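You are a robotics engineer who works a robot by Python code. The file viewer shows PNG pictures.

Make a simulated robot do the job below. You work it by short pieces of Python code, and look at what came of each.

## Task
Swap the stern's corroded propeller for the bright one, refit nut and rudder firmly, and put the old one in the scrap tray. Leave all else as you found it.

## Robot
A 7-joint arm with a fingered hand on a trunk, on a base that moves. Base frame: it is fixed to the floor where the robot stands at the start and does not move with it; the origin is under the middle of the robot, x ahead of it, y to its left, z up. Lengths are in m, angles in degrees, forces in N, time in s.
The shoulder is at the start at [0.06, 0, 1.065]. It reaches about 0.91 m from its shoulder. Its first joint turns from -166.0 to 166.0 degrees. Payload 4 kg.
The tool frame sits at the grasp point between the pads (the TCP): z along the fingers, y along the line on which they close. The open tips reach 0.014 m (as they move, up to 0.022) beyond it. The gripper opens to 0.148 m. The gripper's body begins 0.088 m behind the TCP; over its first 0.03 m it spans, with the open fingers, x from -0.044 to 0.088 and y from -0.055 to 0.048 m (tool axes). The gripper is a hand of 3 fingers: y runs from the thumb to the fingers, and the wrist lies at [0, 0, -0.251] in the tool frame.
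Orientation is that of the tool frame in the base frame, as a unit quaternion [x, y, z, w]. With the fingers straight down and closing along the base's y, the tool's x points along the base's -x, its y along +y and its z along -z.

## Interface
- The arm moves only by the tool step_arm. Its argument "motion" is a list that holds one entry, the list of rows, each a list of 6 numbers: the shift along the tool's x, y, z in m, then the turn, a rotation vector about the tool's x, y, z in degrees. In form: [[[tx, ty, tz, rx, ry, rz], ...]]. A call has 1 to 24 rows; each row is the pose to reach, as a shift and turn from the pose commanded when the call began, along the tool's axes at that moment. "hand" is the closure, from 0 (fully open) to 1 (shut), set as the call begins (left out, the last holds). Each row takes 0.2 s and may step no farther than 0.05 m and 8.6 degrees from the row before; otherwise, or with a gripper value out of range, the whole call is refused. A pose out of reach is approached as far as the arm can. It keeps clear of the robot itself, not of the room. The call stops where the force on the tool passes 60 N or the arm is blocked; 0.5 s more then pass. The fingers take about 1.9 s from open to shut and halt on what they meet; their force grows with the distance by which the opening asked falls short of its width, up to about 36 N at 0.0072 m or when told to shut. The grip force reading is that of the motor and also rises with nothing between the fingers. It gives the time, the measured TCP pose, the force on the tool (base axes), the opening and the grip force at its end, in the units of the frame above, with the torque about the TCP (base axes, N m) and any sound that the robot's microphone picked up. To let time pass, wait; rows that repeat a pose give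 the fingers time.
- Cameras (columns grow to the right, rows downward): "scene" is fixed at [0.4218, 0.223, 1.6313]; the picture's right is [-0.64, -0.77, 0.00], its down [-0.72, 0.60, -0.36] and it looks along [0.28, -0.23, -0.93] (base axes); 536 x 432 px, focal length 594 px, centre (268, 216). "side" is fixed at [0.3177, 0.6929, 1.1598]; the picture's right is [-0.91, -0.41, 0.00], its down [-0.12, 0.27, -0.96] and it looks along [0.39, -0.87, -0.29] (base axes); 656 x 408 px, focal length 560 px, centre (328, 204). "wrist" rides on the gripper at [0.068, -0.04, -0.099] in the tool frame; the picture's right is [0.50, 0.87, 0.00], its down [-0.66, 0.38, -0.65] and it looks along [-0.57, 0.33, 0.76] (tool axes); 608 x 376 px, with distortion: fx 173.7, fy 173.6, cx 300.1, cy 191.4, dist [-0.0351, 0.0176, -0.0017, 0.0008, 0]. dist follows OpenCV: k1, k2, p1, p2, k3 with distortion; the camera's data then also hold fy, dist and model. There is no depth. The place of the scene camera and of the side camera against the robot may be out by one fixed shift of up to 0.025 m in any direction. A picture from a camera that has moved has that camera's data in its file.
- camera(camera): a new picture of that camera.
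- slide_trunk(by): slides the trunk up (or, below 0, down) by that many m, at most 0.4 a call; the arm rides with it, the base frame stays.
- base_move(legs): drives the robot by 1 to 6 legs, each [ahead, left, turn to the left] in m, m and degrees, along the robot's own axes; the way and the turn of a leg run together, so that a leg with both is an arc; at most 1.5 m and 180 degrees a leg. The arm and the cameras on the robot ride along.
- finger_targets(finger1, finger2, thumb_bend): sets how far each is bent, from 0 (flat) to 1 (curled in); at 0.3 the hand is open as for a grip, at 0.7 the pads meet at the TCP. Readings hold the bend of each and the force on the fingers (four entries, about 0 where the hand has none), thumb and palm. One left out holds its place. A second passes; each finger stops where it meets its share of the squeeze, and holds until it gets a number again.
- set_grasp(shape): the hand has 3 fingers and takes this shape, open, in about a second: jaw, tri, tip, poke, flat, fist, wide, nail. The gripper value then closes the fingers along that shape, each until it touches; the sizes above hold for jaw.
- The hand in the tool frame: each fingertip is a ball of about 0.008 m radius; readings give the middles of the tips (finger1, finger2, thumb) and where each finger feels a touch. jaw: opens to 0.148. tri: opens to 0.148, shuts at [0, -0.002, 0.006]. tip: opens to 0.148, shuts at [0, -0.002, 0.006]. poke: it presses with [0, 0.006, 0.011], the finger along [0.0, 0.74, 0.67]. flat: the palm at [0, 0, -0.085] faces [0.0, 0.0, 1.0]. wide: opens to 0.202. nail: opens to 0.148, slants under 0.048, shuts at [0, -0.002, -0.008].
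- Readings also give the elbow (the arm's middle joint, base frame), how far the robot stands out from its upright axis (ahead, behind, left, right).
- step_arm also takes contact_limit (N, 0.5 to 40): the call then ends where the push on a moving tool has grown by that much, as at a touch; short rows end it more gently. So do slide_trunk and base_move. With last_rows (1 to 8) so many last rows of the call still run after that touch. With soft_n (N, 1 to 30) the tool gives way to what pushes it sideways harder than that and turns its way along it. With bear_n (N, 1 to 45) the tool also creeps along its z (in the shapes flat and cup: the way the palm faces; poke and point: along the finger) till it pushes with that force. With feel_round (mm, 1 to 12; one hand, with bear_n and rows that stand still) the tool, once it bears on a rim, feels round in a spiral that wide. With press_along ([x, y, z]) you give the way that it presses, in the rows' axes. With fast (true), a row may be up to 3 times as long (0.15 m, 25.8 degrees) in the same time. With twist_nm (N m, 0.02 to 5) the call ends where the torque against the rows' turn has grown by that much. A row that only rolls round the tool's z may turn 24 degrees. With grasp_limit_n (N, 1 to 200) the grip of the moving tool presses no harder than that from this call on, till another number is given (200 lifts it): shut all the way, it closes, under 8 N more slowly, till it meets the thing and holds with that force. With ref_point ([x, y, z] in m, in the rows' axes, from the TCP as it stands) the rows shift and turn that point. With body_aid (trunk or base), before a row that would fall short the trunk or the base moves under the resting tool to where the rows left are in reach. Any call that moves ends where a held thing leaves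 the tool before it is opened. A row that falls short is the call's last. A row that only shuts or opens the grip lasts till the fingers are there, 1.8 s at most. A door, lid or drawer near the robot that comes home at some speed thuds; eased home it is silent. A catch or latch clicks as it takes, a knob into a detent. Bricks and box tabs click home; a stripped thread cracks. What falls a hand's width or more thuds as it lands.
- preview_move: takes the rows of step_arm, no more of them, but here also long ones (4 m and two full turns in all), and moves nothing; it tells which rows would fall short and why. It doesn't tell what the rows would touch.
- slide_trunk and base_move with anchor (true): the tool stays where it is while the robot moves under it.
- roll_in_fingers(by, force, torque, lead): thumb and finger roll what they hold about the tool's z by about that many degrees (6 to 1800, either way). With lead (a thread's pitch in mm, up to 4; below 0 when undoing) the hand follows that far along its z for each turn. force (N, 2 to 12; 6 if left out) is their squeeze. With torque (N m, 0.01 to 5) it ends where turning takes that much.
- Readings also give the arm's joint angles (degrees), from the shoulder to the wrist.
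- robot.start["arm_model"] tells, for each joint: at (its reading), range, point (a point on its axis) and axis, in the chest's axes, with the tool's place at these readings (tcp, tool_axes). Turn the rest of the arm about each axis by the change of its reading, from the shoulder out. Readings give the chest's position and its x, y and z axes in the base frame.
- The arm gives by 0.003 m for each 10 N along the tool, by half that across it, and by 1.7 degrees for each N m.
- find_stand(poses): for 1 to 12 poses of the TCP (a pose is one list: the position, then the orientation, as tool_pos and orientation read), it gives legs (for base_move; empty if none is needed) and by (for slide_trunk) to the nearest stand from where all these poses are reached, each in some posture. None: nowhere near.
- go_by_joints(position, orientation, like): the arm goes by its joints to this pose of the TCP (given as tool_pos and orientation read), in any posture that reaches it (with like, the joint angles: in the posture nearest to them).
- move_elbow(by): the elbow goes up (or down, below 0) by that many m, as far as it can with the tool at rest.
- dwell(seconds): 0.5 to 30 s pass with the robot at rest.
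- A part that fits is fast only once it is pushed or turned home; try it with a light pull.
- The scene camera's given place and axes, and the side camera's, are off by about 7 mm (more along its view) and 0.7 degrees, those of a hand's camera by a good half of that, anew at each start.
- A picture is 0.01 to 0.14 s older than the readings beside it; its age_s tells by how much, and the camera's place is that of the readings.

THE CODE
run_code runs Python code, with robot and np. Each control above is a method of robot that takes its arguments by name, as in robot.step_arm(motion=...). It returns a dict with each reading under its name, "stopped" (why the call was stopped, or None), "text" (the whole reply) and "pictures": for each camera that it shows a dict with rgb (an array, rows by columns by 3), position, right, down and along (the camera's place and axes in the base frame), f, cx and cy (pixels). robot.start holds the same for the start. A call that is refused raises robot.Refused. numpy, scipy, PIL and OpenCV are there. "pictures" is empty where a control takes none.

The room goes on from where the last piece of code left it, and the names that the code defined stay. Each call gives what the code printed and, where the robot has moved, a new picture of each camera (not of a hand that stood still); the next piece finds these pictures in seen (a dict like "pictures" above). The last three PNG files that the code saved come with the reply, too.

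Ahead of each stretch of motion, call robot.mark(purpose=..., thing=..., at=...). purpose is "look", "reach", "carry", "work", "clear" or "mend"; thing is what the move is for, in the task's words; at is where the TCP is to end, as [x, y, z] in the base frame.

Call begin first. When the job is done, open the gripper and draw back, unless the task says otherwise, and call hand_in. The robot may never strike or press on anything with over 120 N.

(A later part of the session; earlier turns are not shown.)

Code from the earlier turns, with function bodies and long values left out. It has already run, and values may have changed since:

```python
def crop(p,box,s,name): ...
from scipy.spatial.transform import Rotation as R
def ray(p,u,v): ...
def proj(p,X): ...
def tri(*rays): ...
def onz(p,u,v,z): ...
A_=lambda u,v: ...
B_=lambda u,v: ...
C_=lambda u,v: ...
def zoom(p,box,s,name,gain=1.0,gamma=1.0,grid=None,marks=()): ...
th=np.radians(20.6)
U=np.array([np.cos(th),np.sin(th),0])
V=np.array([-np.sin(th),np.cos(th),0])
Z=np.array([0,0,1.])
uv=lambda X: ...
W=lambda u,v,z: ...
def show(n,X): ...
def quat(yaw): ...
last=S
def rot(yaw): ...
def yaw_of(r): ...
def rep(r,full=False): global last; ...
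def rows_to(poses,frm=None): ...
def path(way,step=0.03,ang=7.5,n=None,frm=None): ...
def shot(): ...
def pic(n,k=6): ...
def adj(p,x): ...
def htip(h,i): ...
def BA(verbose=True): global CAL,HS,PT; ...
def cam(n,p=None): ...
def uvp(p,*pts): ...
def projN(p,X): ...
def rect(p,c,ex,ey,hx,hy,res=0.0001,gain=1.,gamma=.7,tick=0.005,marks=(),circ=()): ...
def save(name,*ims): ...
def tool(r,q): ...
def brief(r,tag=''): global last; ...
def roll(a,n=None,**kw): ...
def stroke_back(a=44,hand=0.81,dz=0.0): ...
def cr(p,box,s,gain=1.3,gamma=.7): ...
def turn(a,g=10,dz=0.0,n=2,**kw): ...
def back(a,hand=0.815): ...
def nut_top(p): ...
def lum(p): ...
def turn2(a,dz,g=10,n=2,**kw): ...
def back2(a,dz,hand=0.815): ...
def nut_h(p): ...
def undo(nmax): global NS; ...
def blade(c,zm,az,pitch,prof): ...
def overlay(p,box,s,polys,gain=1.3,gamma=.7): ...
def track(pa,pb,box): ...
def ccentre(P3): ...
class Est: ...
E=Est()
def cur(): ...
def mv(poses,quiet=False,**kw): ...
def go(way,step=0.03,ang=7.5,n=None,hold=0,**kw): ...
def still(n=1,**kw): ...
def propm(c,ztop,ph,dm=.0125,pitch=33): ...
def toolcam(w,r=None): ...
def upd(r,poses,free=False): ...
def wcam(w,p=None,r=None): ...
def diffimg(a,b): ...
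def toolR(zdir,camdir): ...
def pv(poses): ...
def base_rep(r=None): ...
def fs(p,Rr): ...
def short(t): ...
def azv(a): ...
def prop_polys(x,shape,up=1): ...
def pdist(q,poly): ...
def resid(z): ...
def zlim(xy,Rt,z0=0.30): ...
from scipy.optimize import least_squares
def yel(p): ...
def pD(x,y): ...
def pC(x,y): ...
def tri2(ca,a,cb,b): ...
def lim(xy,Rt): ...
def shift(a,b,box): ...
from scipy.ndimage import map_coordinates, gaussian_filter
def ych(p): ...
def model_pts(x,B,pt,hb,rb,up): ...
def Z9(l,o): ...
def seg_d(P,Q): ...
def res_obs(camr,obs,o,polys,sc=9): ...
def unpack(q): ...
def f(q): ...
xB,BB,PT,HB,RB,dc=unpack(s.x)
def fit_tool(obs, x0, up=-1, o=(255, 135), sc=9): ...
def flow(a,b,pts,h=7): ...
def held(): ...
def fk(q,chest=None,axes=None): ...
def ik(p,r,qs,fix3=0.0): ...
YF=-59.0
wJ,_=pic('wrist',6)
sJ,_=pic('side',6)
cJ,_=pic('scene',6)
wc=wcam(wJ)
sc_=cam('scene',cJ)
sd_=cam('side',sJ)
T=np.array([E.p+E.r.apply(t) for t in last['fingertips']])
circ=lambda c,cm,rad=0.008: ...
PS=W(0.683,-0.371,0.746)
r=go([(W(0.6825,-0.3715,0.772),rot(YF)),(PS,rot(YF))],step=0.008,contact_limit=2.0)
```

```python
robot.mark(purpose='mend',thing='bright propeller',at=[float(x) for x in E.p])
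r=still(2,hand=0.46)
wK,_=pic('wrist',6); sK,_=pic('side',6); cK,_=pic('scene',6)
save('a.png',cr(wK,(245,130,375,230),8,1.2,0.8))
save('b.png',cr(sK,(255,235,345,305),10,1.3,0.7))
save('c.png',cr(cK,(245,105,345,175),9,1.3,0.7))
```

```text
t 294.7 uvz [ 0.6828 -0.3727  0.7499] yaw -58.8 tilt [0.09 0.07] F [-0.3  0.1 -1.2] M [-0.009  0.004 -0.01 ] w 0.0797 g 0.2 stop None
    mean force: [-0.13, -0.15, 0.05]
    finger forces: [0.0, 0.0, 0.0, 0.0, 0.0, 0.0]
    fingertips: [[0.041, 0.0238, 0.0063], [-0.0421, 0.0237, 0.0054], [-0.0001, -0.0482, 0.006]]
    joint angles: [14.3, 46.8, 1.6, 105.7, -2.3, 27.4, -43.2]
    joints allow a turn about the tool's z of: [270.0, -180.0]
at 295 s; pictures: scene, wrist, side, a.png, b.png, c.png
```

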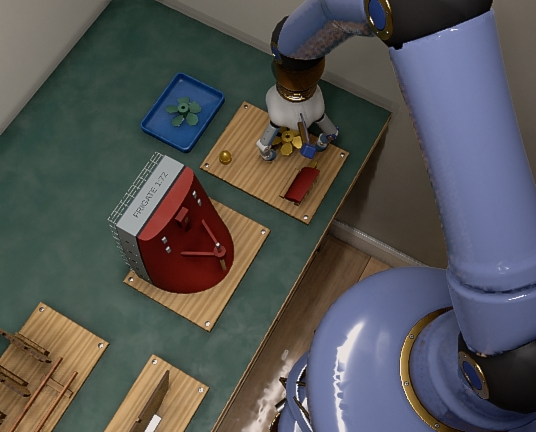

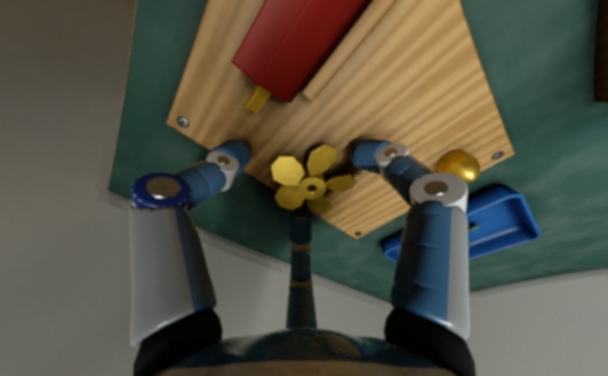

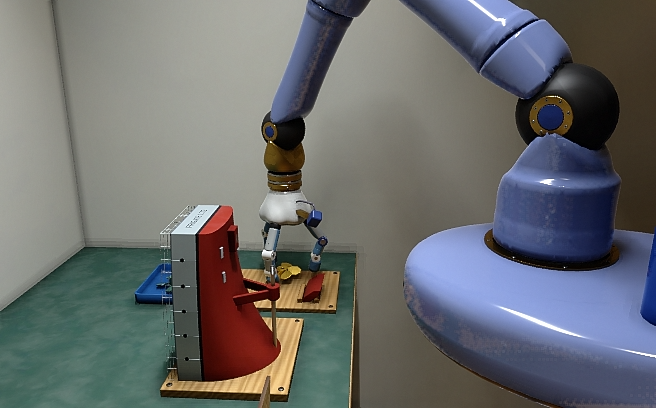

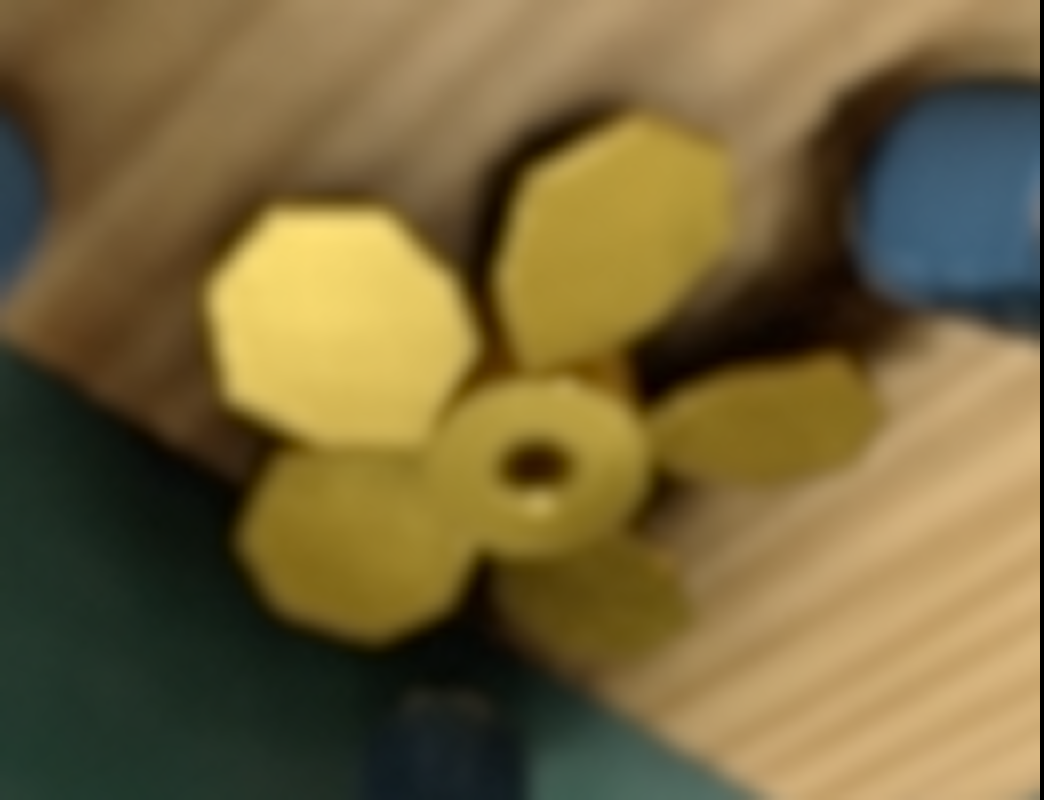

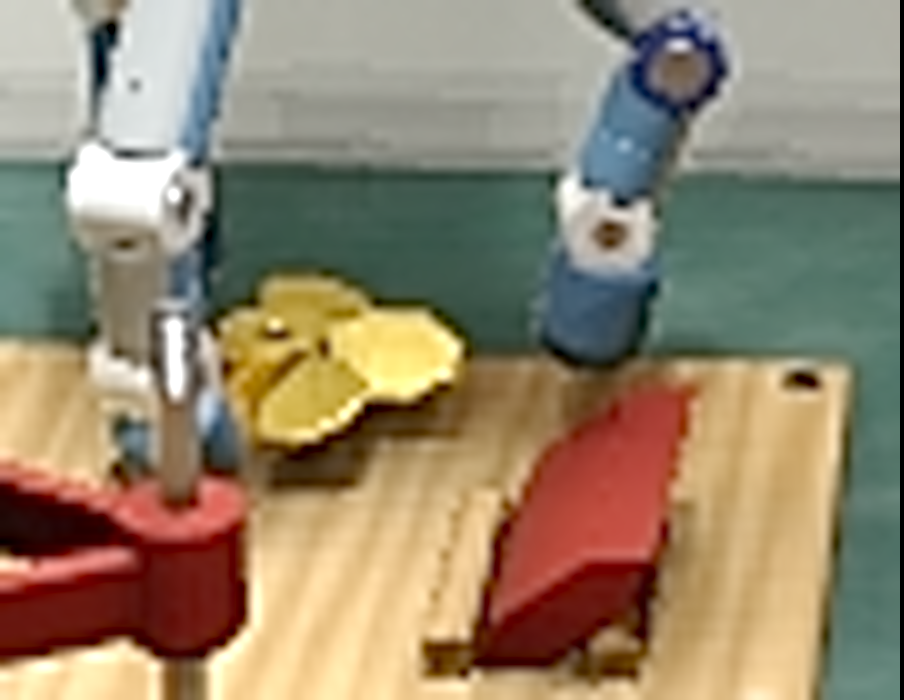

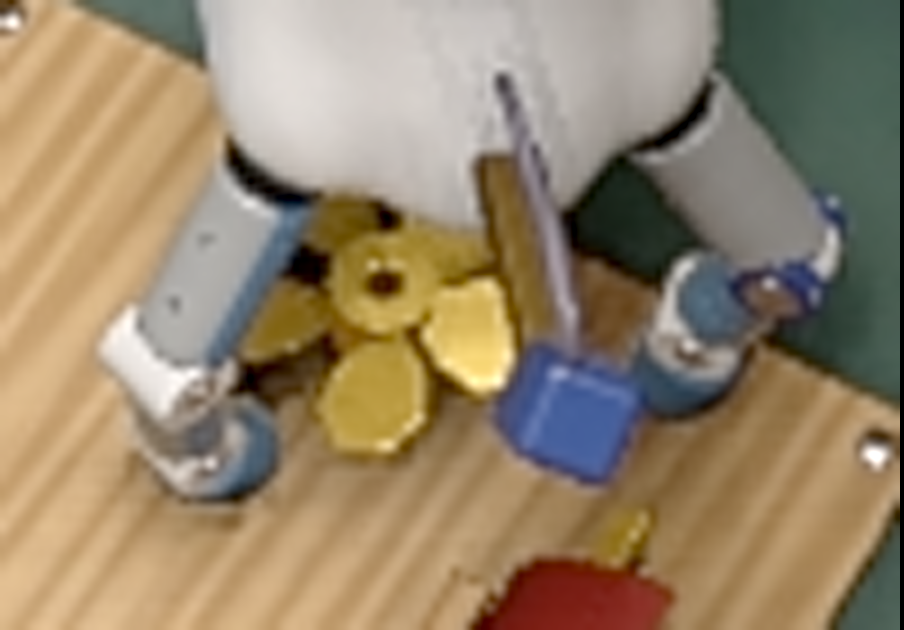

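```python
obsK={4:[(492,275),(503,225),(520,175),(580,140),(645,108),(690,130),(728,158),(734,200),(730,235),(690,285),(650,330),(508,330)],
      0:[(385,202),(330,200),(272,203),(238,248),(202,298),(208,350),(218,402),(260,425),(430,250),(462,295)],
      1:[(262,470),(232,535),(248,578),(270,615),(320,635),(372,648),(410,632),(445,608)],
      2:[(520,625),(570,655),(615,665),(660,648),(694,612),(680,575)],
      3:[(700,478),(765,487),(830,478),(865,450),(884,412),(868,380),(845,350),(790,355),(730,368)],
      5:[(450,410),(490,382),(540,372),(595,384),(635,420),(652,465),(635,510),(510,558)]}
wcK=wcam(wK); scK=cam('scene',cK); sdK=cam('side',sK)
obsKs={0:[(510,390),(490,395),(455,375),(425,345),(515,340),(505,290)],4:[(322,415),(335,445),(385,455),(415,435),(430,400),(335,375)],5:[(330,285),(350,320),(385,333),(420,320),(360,235)]}
obsKd={0:[(380,307),(425,310),(463,352),(450,385),(405,402)],4:[(245,420),(290,445),(325,440),(362,410)],1:[(262,285),(305,273),(345,282)]}
def f(q):
    x=np.r_[q[:3],0,0,q[3]]
    pl=model_pts(x,BB*q[4],PT,q[5],RB,-1)
    return np.r_[res_obs(wcK,obsK,(245,130),pl,8),res_obs(scK,obsKs,(245,105),[p_+q[6:9] for p_ in pl],9),res_obs(sdK,obsKd,(255,235),[p_+q[9:12] for p_ in pl],10),q[6:]/0.001*0.5,(q[4]-1)/0.03*0.5]
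q0=np.r_[W(0.691,-0.371,0.7425),np.radians(YF-90),1,0.0055,np.zeros(6)]
s=least_squares(f,q0,x_scale=[1e-3]*3+[.02,.02,1e-3]+[1e-3]*6,loss='soft_l1',f_scale=0.4)
q=s.x; XK=np.r_[q[:3],0,0,q[3]]
print(uv(q[:3]),'blade az from +u',np.degrees(q[3]-th)%360,'scale',q[4],'hb',q[5],(q[6:]*1e3).round(1),np.abs(s.fun).mean())
pl=model_pts(XK,BB*q[4],PT,q[5],RB,-1)
save('a.png',overlay(wcK,(245,130,375,230),8,pl,1.2,0.8))
save('b.png',overlay(sdK,(255,235,345,305),10,[p_+q[9:12] for p_ in pl]))
print([uv(p_) for p_ in pl[0]])
print('thumb',uv(E.p+E.r.apply([0,-0.048,0.006])))
```

```text
[ 0.6897 -0.3688  0.7425] blade az from +u 185.79936841812074 scale 0.9912303648764824 hb 0.005428206847176926 [-0.1 -0.9  0.1 -0.2  0.2 -0.6] 0.484810171897339
[array([ 0.6822, -0.3755,  0.7443]), array([ 0.6725, -0.3811,  0.7458]), array([ 0.6663, -0.3822,  0.7459]), array([ 0.6622, -0.3817,  0.7456]), array([ 0.6555, -0.3746,  0.7432]), array([ 0.6562, -0.3658,  0.7405]), array([ 0.6647, -0.3601,  0.7389]), array([ 0.6727, -0.362 ,  0.7398]), array([ 0.6807, -0.3644,  0.7408])]
thumb [ 0.6357 -0.3808  0.7441]
at 295 s; pictures: a.png, b.png
```

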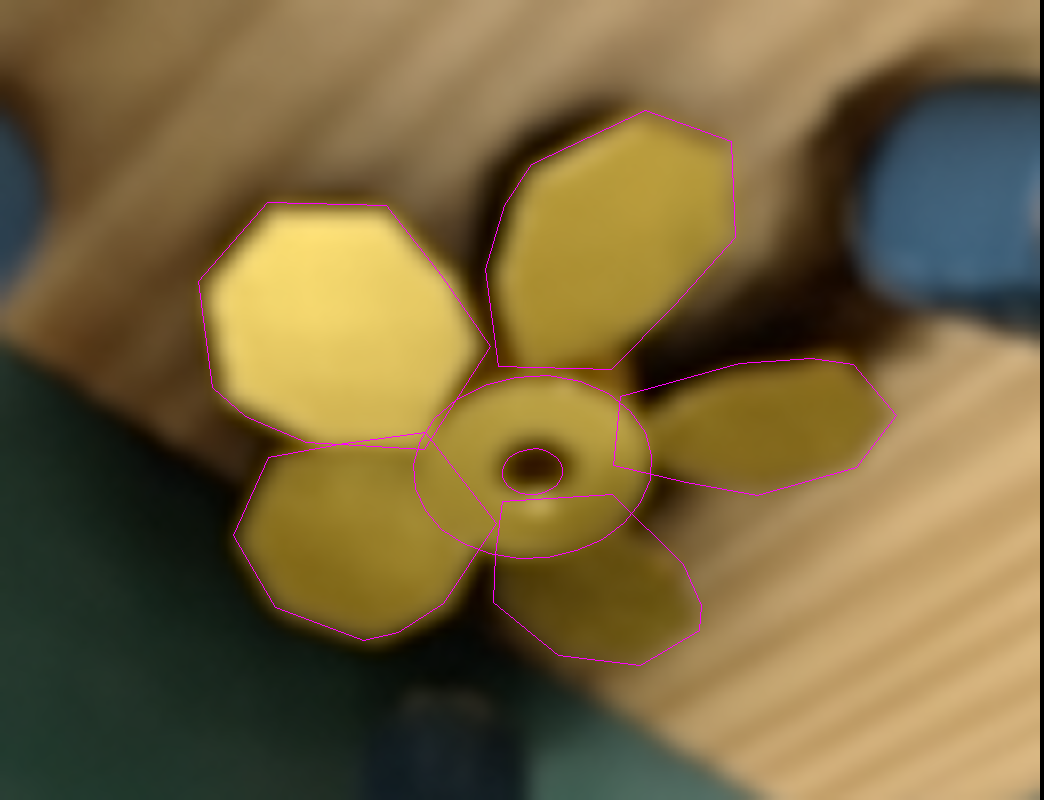

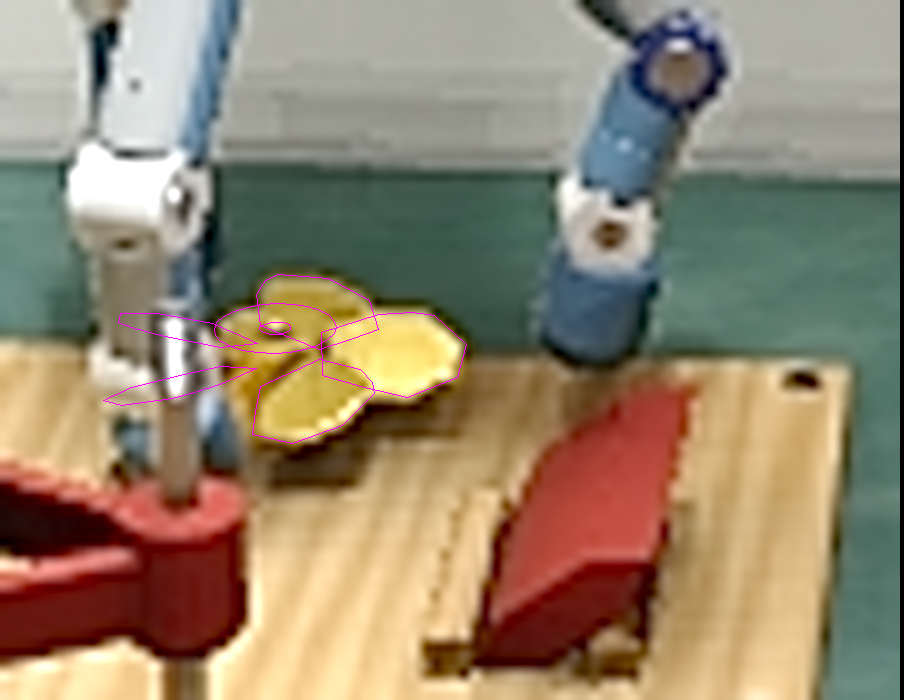

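```python
a6=np.radians(6.0); dF=np.cos(a6)*U+np.sin(a6)*V; lF=np.cross(Z,dF)
C0=W(0.6555,-0.3746,0.7293)+0.0346*dF
RF0=rot(-63.4)
def Rtilt(t): return R.from_rotvec(-np.radians(t)*lF)*RF0
THB=np.array([0,-0.0481,0.0058])
def ballpose(s,h,t=25,lat=0):
    Rt=Rtilt(t); return (C0+s*1e-3*dF+h*1e-3*Z+lat*1e-3*lF-Rt.apply(THB),Rt)
b0=E.p+E.r.apply(THB); print(((b0-C0)@dF*1e3,(b0-C0)@lF*1e3,(b0-C0)[2]*1e3))
pts=[(-53.5,14.2,4,-3),(-52.5,13.2,10,-2),(-51,12,17,-1),(-48.5,10.7,23,0),(-45,10,25,0),(-41,10.2,25,0),(-38,13,25,0),(-35.5,16.8,25,0),(-31,22.5,25,0),(-26.5,27,25,0),(-22,31.5,25,0),(-18,35.8,25,0),(-13.5,40,25,0),(-8.5,43.8,25,0),(-4.5,46,25,0)]
ps=[ballpose(*p_) for p_ in pts]
print(pv(ps))
for p_,r_ in ps[::2]: print(uv(p_),'f1',uv(p_+r_.apply([0.0416,0.024,0.006])),'f2',uv(p_+r_.apply([-0.0416,0.024,0.006])))
```

```text
(np.float64(-55.08628060594943), np.float64(-4.0771489204031655), np.float64(14.954596050995473))
every row is in reach
[ 0.6843 -0.3746  0.7526] f1 [ 0.7042 -0.3307  0.7483] f2 [ 0.7129 -0.4134  0.7483]
[ 0.6834 -0.3727  0.7609] f1 [ 0.7036 -0.3287  0.7622] f2 [ 0.7123 -0.4115  0.7622]
[ 0.6861 -0.3714  0.7649] f1 [ 0.7059 -0.3275  0.7696] f2 [ 0.7146 -0.4102  0.7696]
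[ 0.693  -0.3707  0.7679] f1 [ 0.7128 -0.3267  0.7726] f2 [ 0.7215 -0.4095  0.7726]
[ 0.7    -0.3699  0.7774] f1 [ 0.7198 -0.326   0.7821] f2 [ 0.7285 -0.4088  0.7821]
[ 0.7089 -0.369   0.7864] f1 [ 0.7288 -0.3251  0.7911] f2 [ 0.7375 -0.4078  0.7911]
[ 0.7174 -0.3681  0.7949] f1 [ 0.7372 -0.3242  0.7996] f2 [ 0.7459 -0.4069  0.7996]
[ 0.7264 -0.3672  0.8009] f1 [ 0.7462 -0.3232  0.8056] f2 [ 0.7549 -0.406   0.8056]
at 295 s; pictures: scene, wrist, side
```

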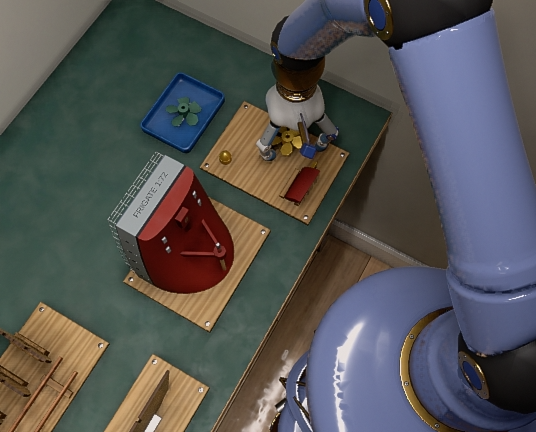

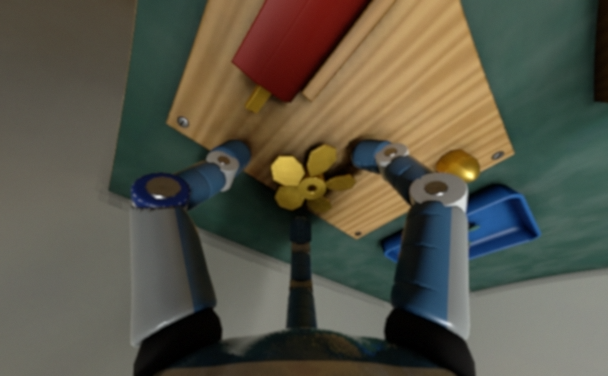

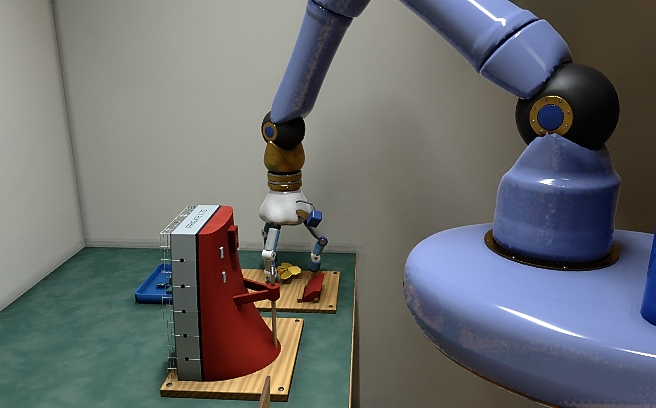

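```python
robot.mark(purpose='mend',thing='bright propeller',at=[float(x) for x in ps[4][0]])
pts0=[(-54,14.6,2.5,-3.5),(-53,13.8,7.5,-2.6),(-52,12.9,13,-1.7),(-50.5,11.8,18.5,-0.8),(-48.5,10.7,23,0),(-46.5,10.1,25,0)]
r=mv([ballpose(*p_) for p_ in pts0],contact_limit=4)
b0=E.p+E.r.apply(THB); print(((b0-C0)@dF*1e3,(b0-C0)@lF*1e3,(b0-C0)[2]*1e3))
wL,_=pic('wrist',4); sL,_=pic('side',6)
save('a.png',cr(wL,(200,110,375,230),6,1.2,0.8))
save('b.png',cr(sL,(265,240,345,300),12,1.3,0.7))
```

```text
t 296.4 uvz [ 0.6846 -0.3722  0.7639] yaw -63.2 tilt [24.21  2.35] F [-0.2  0.3 -0.4] M [-0.005  0.044  0.   ] w 0.0798 g 0.0 stop None
    finger forces: [0.0, 0.0, 0.0, 0.1, 0.0, 0.1]
    fingertips: [[0.041, 0.0238, 0.0063], [-0.0421, 0.0237, 0.0054], [-0.0001, -0.0482, 0.006]]
    joint angles: [48.5, 46.8, 29.2, 121.7, 1.2, 1.2, -58.9]
    joints allow a turn about the tool's z of: [310.0, -190.0]
    est [ 0.6846 -0.3718  0.7644] +- [0.54 0.54 0.58]
(np.float64(-46.489454494316455), np.float64(-0.3485939598768434), np.float64(9.49393496866513))
at 296 s; pictures: scene, wrist, side, a.png, b.png
```

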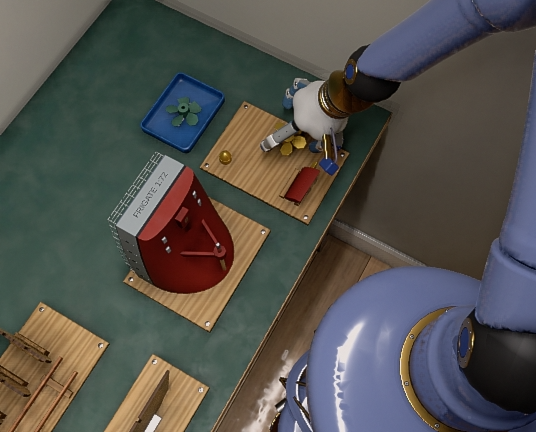

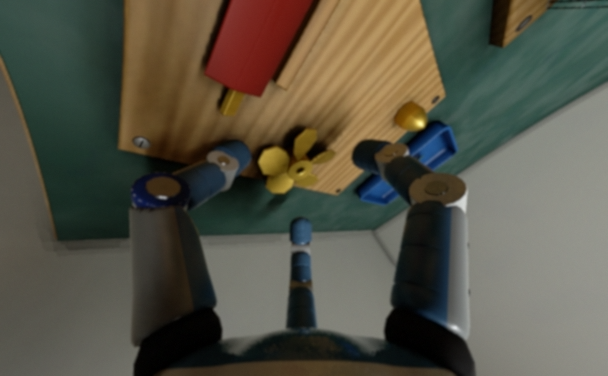

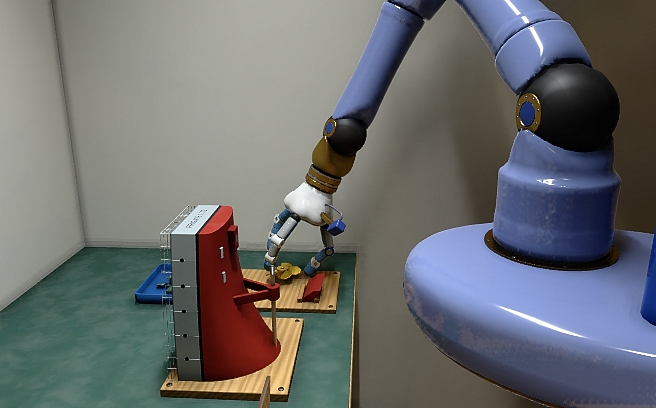

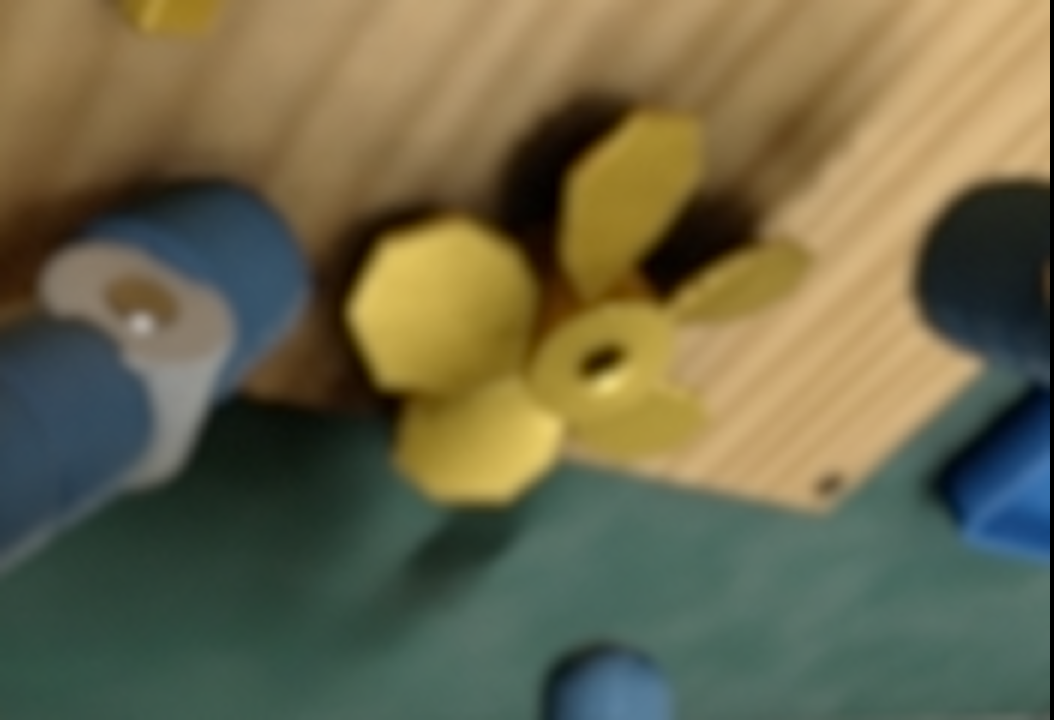

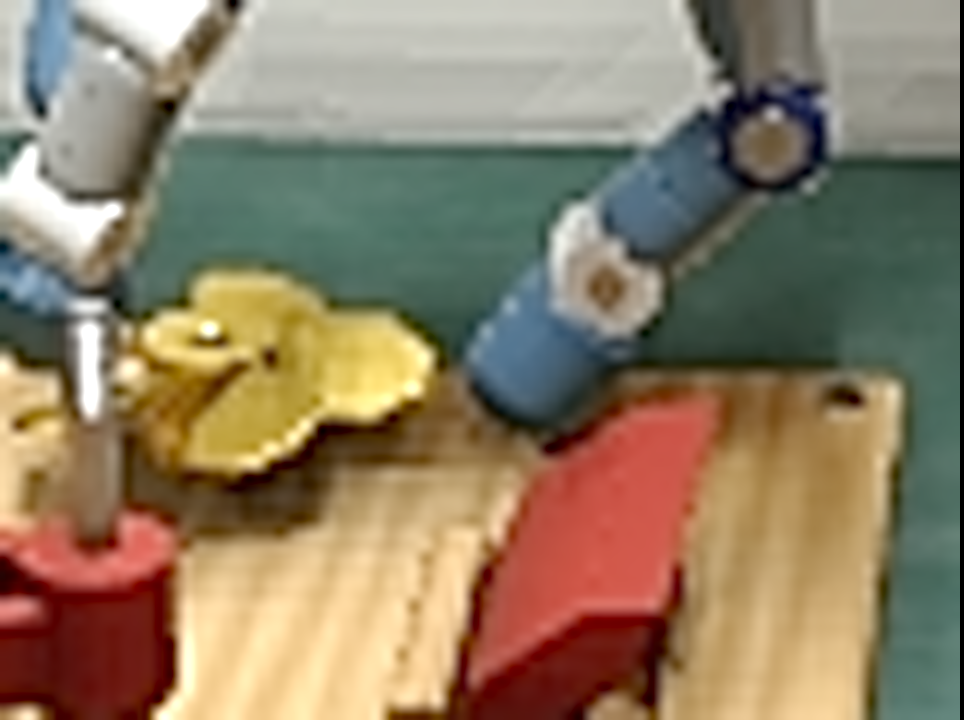

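```python
print('elbow',uv(np.array(last['elbow'])))
pts1=[(-44.5,9.8,25,0),(-41,10.0,25,0),(-38,12.5,25,0),(-35.3,16.3,25,0),(-31,22,25,0),(-26.5,26.8,25,0),(-22,31.3,25,0),(-18,35.6,25,0),(-13.5,39.8,25,0),(-8.5,43.6,25,0),(-5.5,45.3,25,0)]
ps=[ballpose(*p_) for p_ in pts1]
print(pv(ps))
if uv(np.array(last['elbow']))[1]>-0.43:
    robot.mark(purpose='mend',thing='bright propeller',at=[float(x) for x in ps[-1][0]])
    r=mv(ps,contact_limit=4)
    print('elbow',uv(np.array(last['elbow'])))
    wM,_=pic('wrist',2); sM,_=pic('side',3)
    save('a.png',cr(wM,(200,110,375,230),6,1.2,0.8))
    save('b.png',cr(sM,(245,225,345,300),10,1.3,0.7))
```

```text
elbow [ 0.4187 -0.3635  1.2766]
every row is in reach
t 299.3 uvz [ 0.727  -0.3674  0.7993] yaw -63.2 tilt [24.21  2.35] F [-0.3 -0.1 -0.2] M [0.   0.   0.01] w 0.0802 g 0.1 stop None
    finger forces: [0.0, 0.0, 0.0, 0.0, 0.1, 0.0]
    fingertips: [[0.041, 0.0238, 0.0063], [-0.0421, 0.0237, 0.0054], [-0.0001, -0.0482, 0.006]]
    joint angles: [42.1, 42.4, 28.2, 117.1, 3.9, 7.5, -54.5]
    joints allow a turn about the tool's z of: [290.0, -190.0]
    est [ 0.7263 -0.3673  0.7997] +- [0.6  0.6  0.61]
elbow [ 0.4386 -0.3344  1.294 ]
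at 299 s; pictures: scene, wrist, side, a.png, b.png
```

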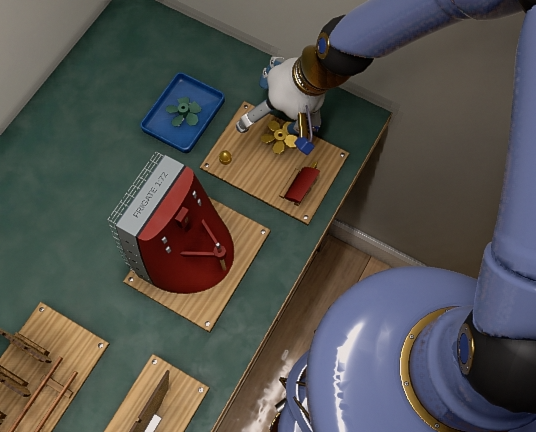

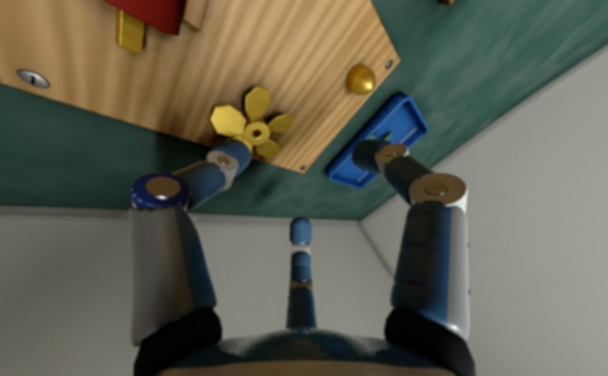

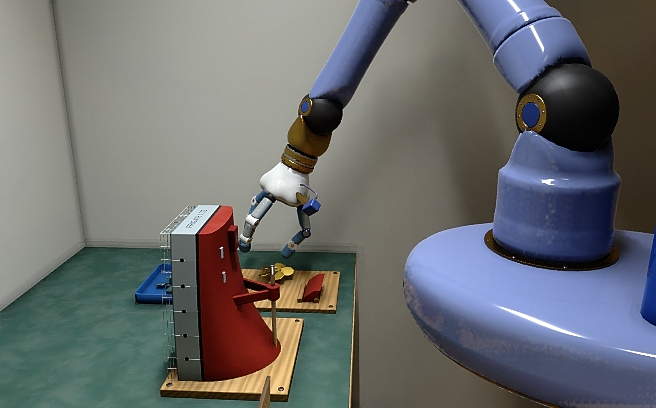

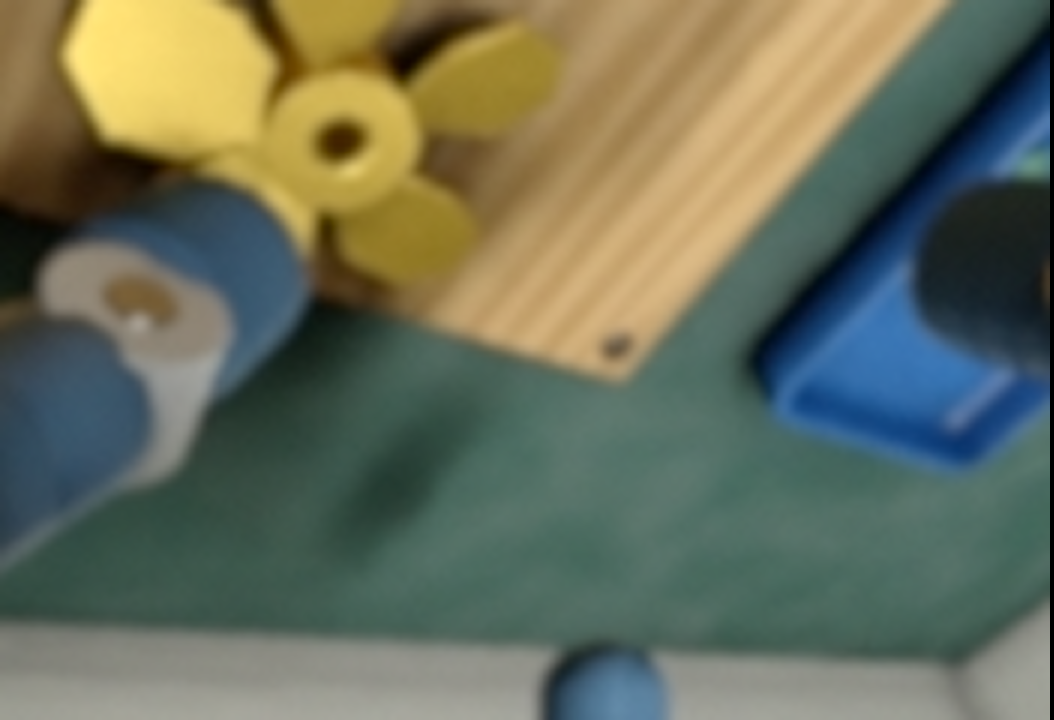

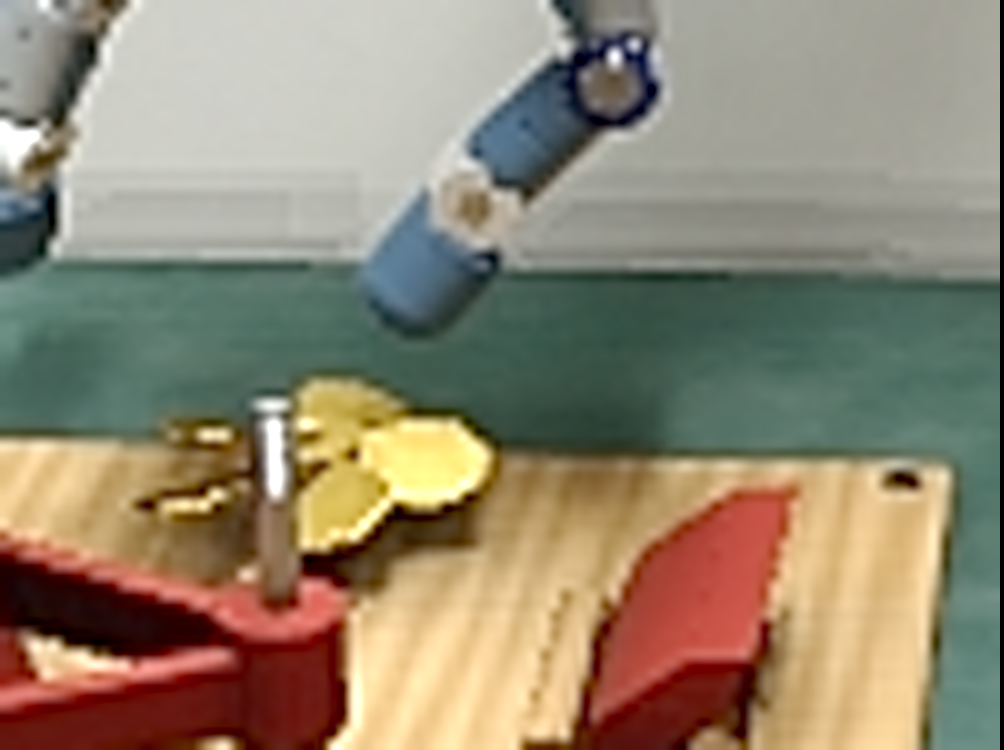

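```python
wM,_=pic('wrist',6); cM,_=pic('scene',6); sM,_=pic('side',6)
wcM=wcam(wM); scM=cam('scene',cM); sdM=cam('side',sM)
def edge_fit(views,x0,up=-1,iters=4,free=(0,1,5),rng=2.5,hb=0.0054,skip={},verbose=True,mask=None):
    """snap the blade outlines to yellow edges in the given calibrated views"""
    x=np.array(x0,float)
    for it in range(iters):
        obs=[]
        for vi,c_ in enumerate(views):
            a=np.asarray(c_['rgb']).astype(float)
            Y=gaussian_filter((a[...,1]-a[...,2])/(a.sum(-1)+40),0.5)
            pl=model_pts(x,BB*0.99,PT,hb,RB,up)
            for k in range(5):
                if k in skip.get(vi,()): continue
                for j in range(1,7):
                    for t in(.25,.75):
                        X=pl[k][j]*(1-t)+pl[k][j+1]*t
                        q=np.array(projN(c_,np.array([X,pl[k][j],pl[k][j+1],pl[k].mean(0)]))).T
                        d=q[2]-q[1];n=np.array([d[1],-d[0]])/np.linalg.norm(d)
                        if n@(q[0]-q[3])<0:n=-n
                        ss=np.arange(-rng,rng+.01,.1); P=q[0]+ss[:,None]*n
                        v=map_coordinates(Y,[P[:,1]-.5,P[:,0]-.5],order=3); g=-np.gradient(v,.1); i=g.argmax()
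                        if g[i]>0.012 and 0<i<len(ss)-1: obs.append((vi,k,j,t,P[i],n))
        def f(y):
            xx=x.copy();xx[list(free)]=y; pl=model_pts(xx,BB*0.99,PT,hb,RB,up)
            return [ (np.array(projN(views[vi],(pl[k][j]*(1-t)+pl[k][j+1]*t)[None])).ravel()-P)@n for vi,k,j,t,P,n in obs]
        s=least_squares(f,x[list(free)],x_scale=[1e-3 if i<3 else .02 for i in free],loss='cauchy',f_scale=0.5)
        x[list(free)]=s.x
    if verbose: print(len(obs),'edges, median res',np.median(np.abs(s.fun)).round(2))
    return x
hub=onz(wcM,200+342/6,110+141/6,0.7293+0.0186); print(uv(hub))
x0=np.r_[hub[:2],0.7425,0,0,XK[5]]
XM=edge_fit([wcM],x0); print(uv(XM[:3]),np.degrees(XM[5]-th)%360)
XM2=edge_fit([scM],XM); print(uv(XM2[:3]),np.degrees(XM2[5]-th)%360)
save('a.png',overlay(wcM,(195,75,315,175),8,model_pts(XM,BB*.99,PT,0.0054,RB,-1),1.2,0.8))
# bench edge and wall
for x,y in[(60,238),(200,228),(355,219)]: print('mat edge',uv(onz(wcM,x,y,0.721)))
save('b.png',cr(wM,(0,170,400,260),3,1.2,0.8))
```

```text
[ 0.7017 -0.3649  0.7479]
49 edges, median res 0.77
[ 0.701  -0.3659  0.7425] 183.1413406722084
52 edges, median res 0.73
[ 0.7024 -0.3674  0.7425] 181.84737450234232
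mat edge [ 0.5888 -0.566   0.721 ]
mat edge [ 0.7101 -0.5486  0.721 ]
mat edge [ 1.0855 -0.5054  0.721 ]
at 299 s; pictures: a.png, b.png
```

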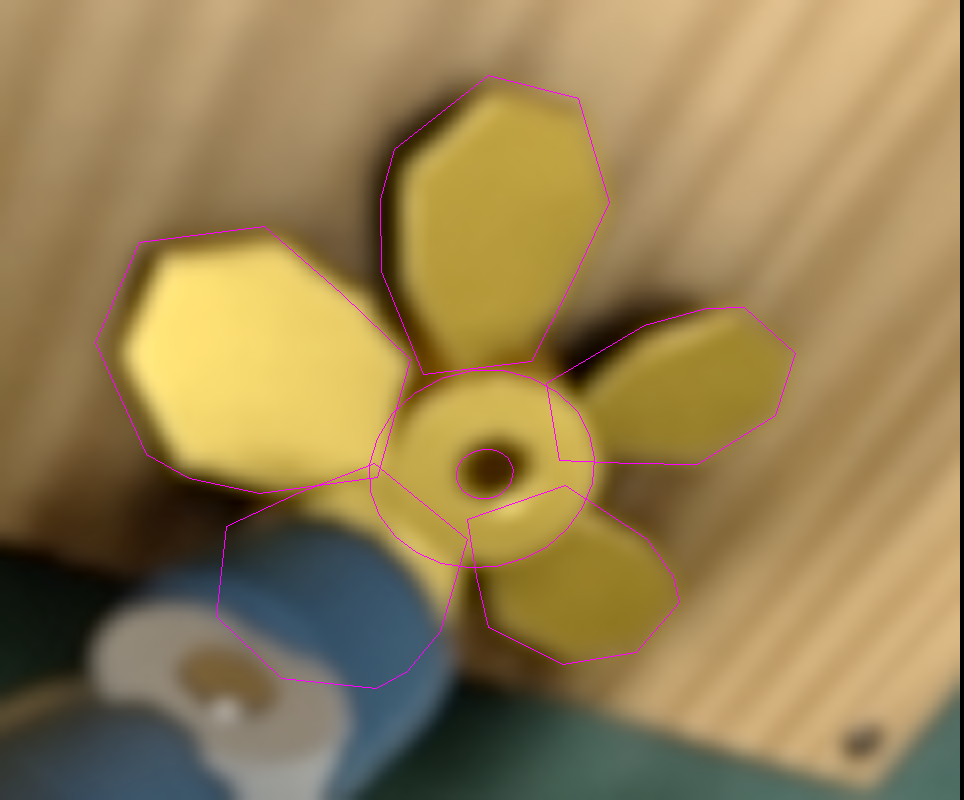

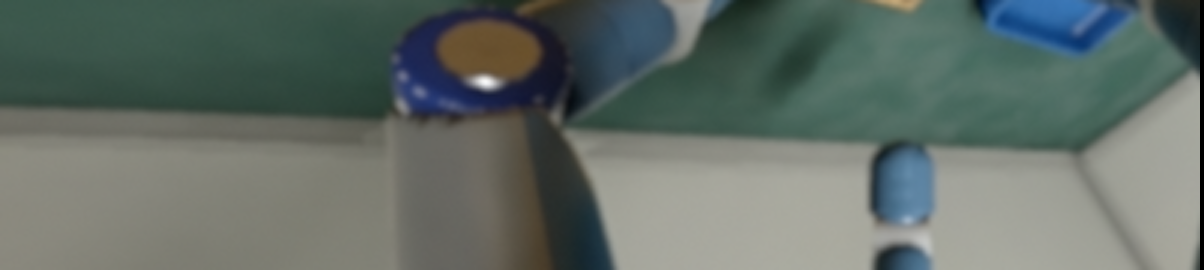

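```python
PG2=W(0.6947,-0.3663,0.7463); RG2=rot(-66.9)
way=[(W(0.699,-0.3665,0.783),R.from_rotvec(-np.radians(7)*lF)*RG2),(W(0.6947,-0.3663,0.765),RG2),(PG2,RG2)]
ps=path(way,step=0.012,ang=5.5); print(len(ps),pv(ps))
for p_,r_ in ps: print(uv(p_+r_.apply(THB)),end=' ')
robot.mark(purpose='mend',thing='bright propeller',at=[float(x) for x in PG2])
r=mv(ps)
print('elbow',uv(np.array(last['elbow'])))
wN,_=pic('wrist',4)
XN=edge_fit([wcam(wN)],np.r_[W(0.7022,-0.366,0.7425),0,0,XM[5]]); print(uv(XN[:3]),np.degrees(XN[5]-th)%360, 'in tool',E.r.inv().apply(XN[:3]-E.p).round(4))
save('a.png',overlay(wcam(wN),(245,130,375,230),8,model_pts(XN,BB*.99,PT,0.0054,RB,-1),1.2,0.8))
```

```text
8 every row is in reach
[ 0.6791 -0.3712  0.7753] [ 0.6679 -0.3704  0.7757] [ 0.659  -0.3695  0.7742] [ 0.6526 -0.3686  0.7717] [ 0.6484 -0.3684  0.7659] [ 0.6466 -0.3684  0.7571] [ 0.6466 -0.3684  0.7461] [ 0.6466 -0.3684  0.7405] t 301.4 uvz [ 0.6949 -0.366   0.7479] yaw -67.2 tilt [-0.41 -0.02] F [ 0.  -0.4  0.4] M [-0.001 -0.032 -0.02 ] w 0.0802 g 0.1 stop None
    finger forces: [0.0, 0.0, 0.0, 0.0, 0.0, 0.1]
    fingertips: [[0.041, 0.0238, 0.0063], [-0.0421, 0.0237, 0.0054], [-0.0001, -0.0482, 0.006]]
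    joint angles: [12.1, 47.7, 0.8, 103.9, -1.5, 28.6, -33.8]
    joints allow a turn about the tool's z of: [260.0, -190.0]
    est [ 0.6948 -0.3661  0.7473] +- [0.63 0.63 0.63]
elbow [ 0.5389 -0.2669  1.2661]
56 edges, median res 0.75
[ 0.7013 -0.3654  0.7425] 183.375394034421 in tool [0.0004 0.0066 0.0048]
at 301 s; pictures: scene, wrist, side, a.png
```

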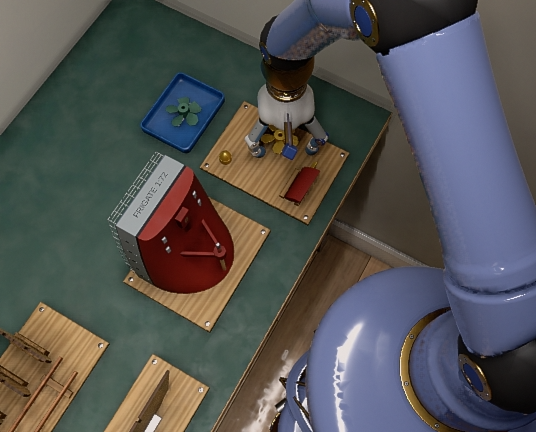

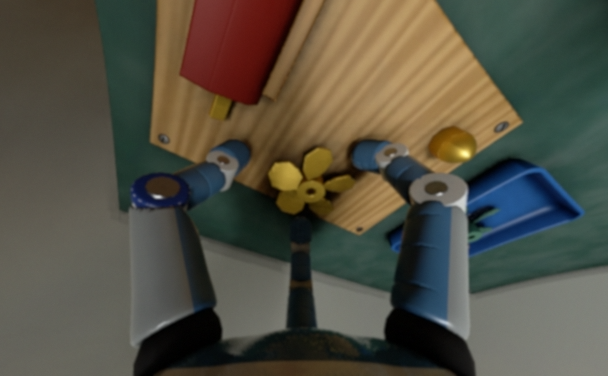

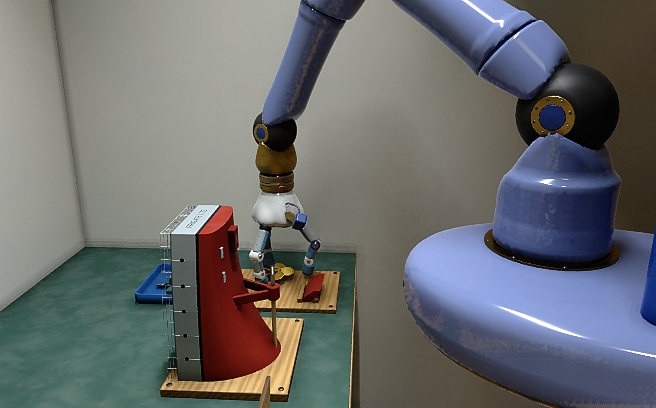

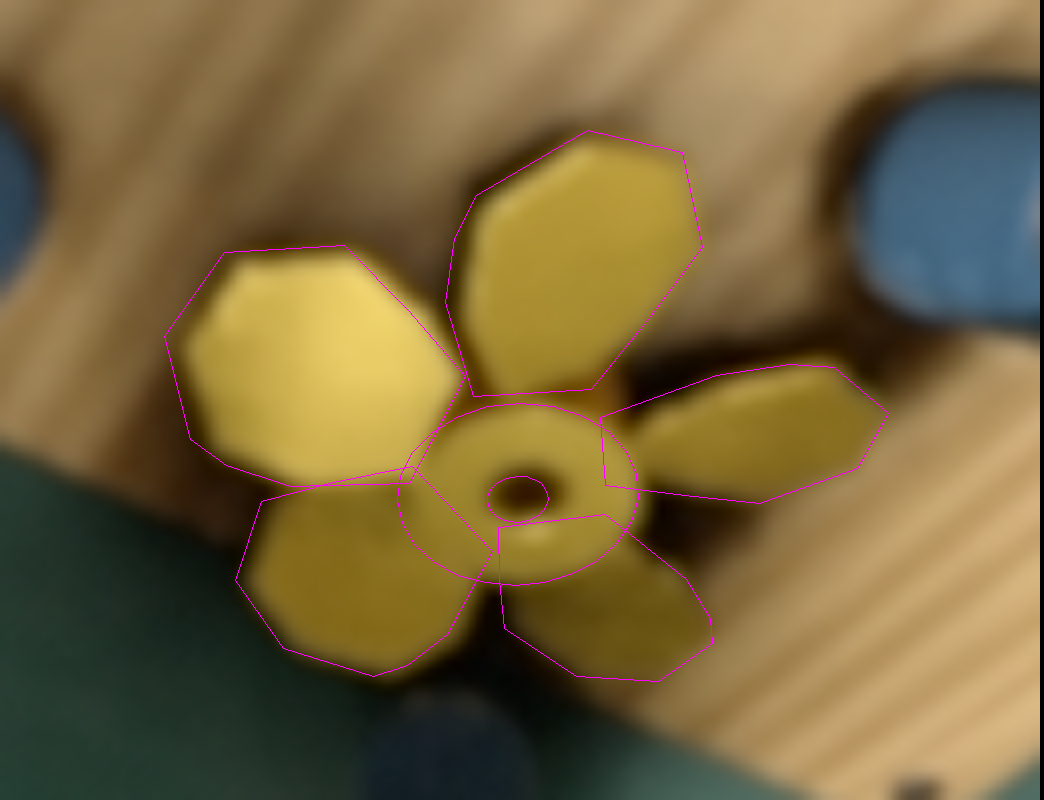

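```python
r=still(1,hand=1.0,grasp_limit_n=5)
if r['grip_force']<3: r=still(1)
ff=[r['finger forces'][i] for i in(0,1,4)]
a60=np.radians(60); d2=np.cos(a60)*U+np.sin(a60)*V; l2=np.cross(Z,d2)
if min(ff)>1.5 and 0.04<r['gripper_width']<0.06:
    p0,r0=cur()
    PE=W(0.692,-0.389,p0[2])-0.0078*d2; RE=rot(-9.4)
    robot.mark(purpose='mend',thing='bright propeller',at=[float(x) for x in PE])
    way=[(p0+0.003*Z+0.1*(PE-p0),rot(-63)),(p0+0.004*Z+0.5*(PE-p0),rot(-38)),(PE+0.003*Z,rot(-13)),(PE+0.0003*Z,RE)]
    r=go(way,step=0.004,ang=7)
    wO,_=pic('wrist',4)
    save('a.png',cr(wO,(220,110,400,250),6,1.2,0.8))
```

```text
t 303.5 uvz [ 0.6949 -0.3659  0.7479] yaw -67.2 tilt [-0.48  0.08] F [ 0.8 -1.   0.5] M [ 0.078 -0.019 -0.01 ] w 0.0394 g 5.1 stop None
    mean force: [-0.11, -0.05, 0.19]
    finger forces: [1.0, 0.7, 0.0, 0.0, 0.0, 0.0]
    fingertips: [[0.021, 0.0137, 0.0038], [-0.0216, 0.012, 0.0044], [0.0, -0.0232, 0.0039]]
    touch: [[0.0213, 0.0088, 0.013], [-0.0196, 0.0142, -0.0028], -]
    joint angles: [12.1, 47.7, 0.8, 104.0, -1.5, 28.6, -33.8]
    joints allow a turn about the tool's z of: [260.0, -190.0]
at 303 s; pictures: scene, wrist, side
```

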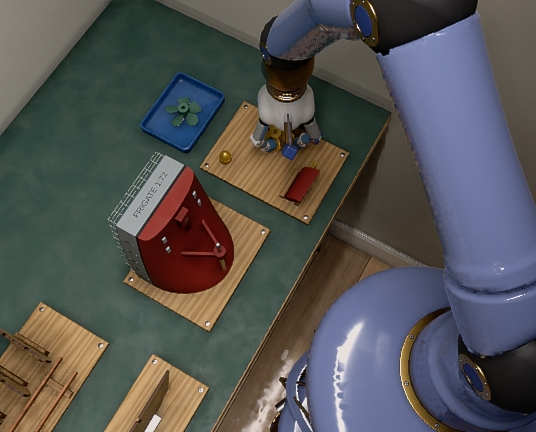

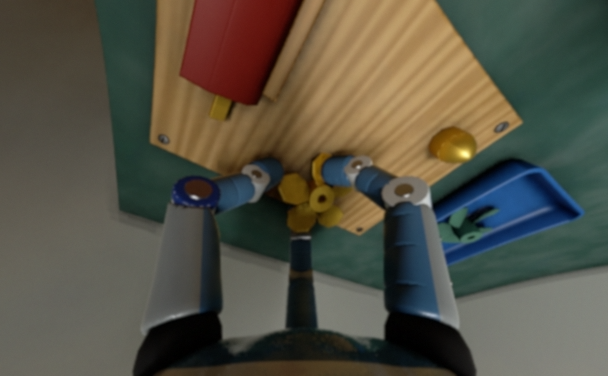

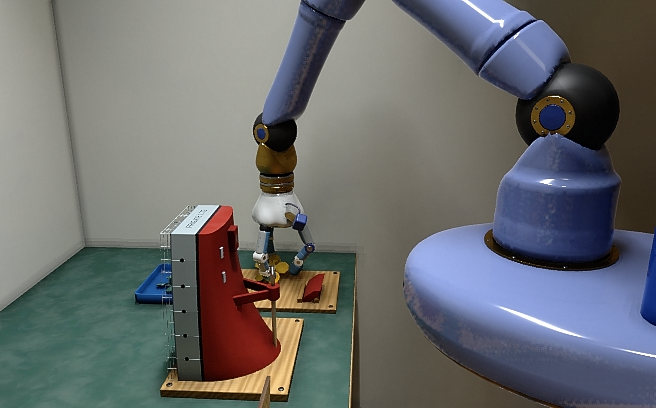

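```python
r1=robot.camera(camera='wrist')
print(r1['text'])
wO,_=pic('wrist',3); sO,_=pic('side',4); cO,_=pic('scene',4)
save('a.png',cr(wO,(245,135,375,245),8,1.5,0.7))
save('b.png',cr(sO,(240,230,330,300),11,1.4,0.7))
save('c.png',cr(cO,(240,105,340,175),10,1.4,0.7))
```

```text
taken
at 303 s; pictures: a.png, b.png, c.png
```

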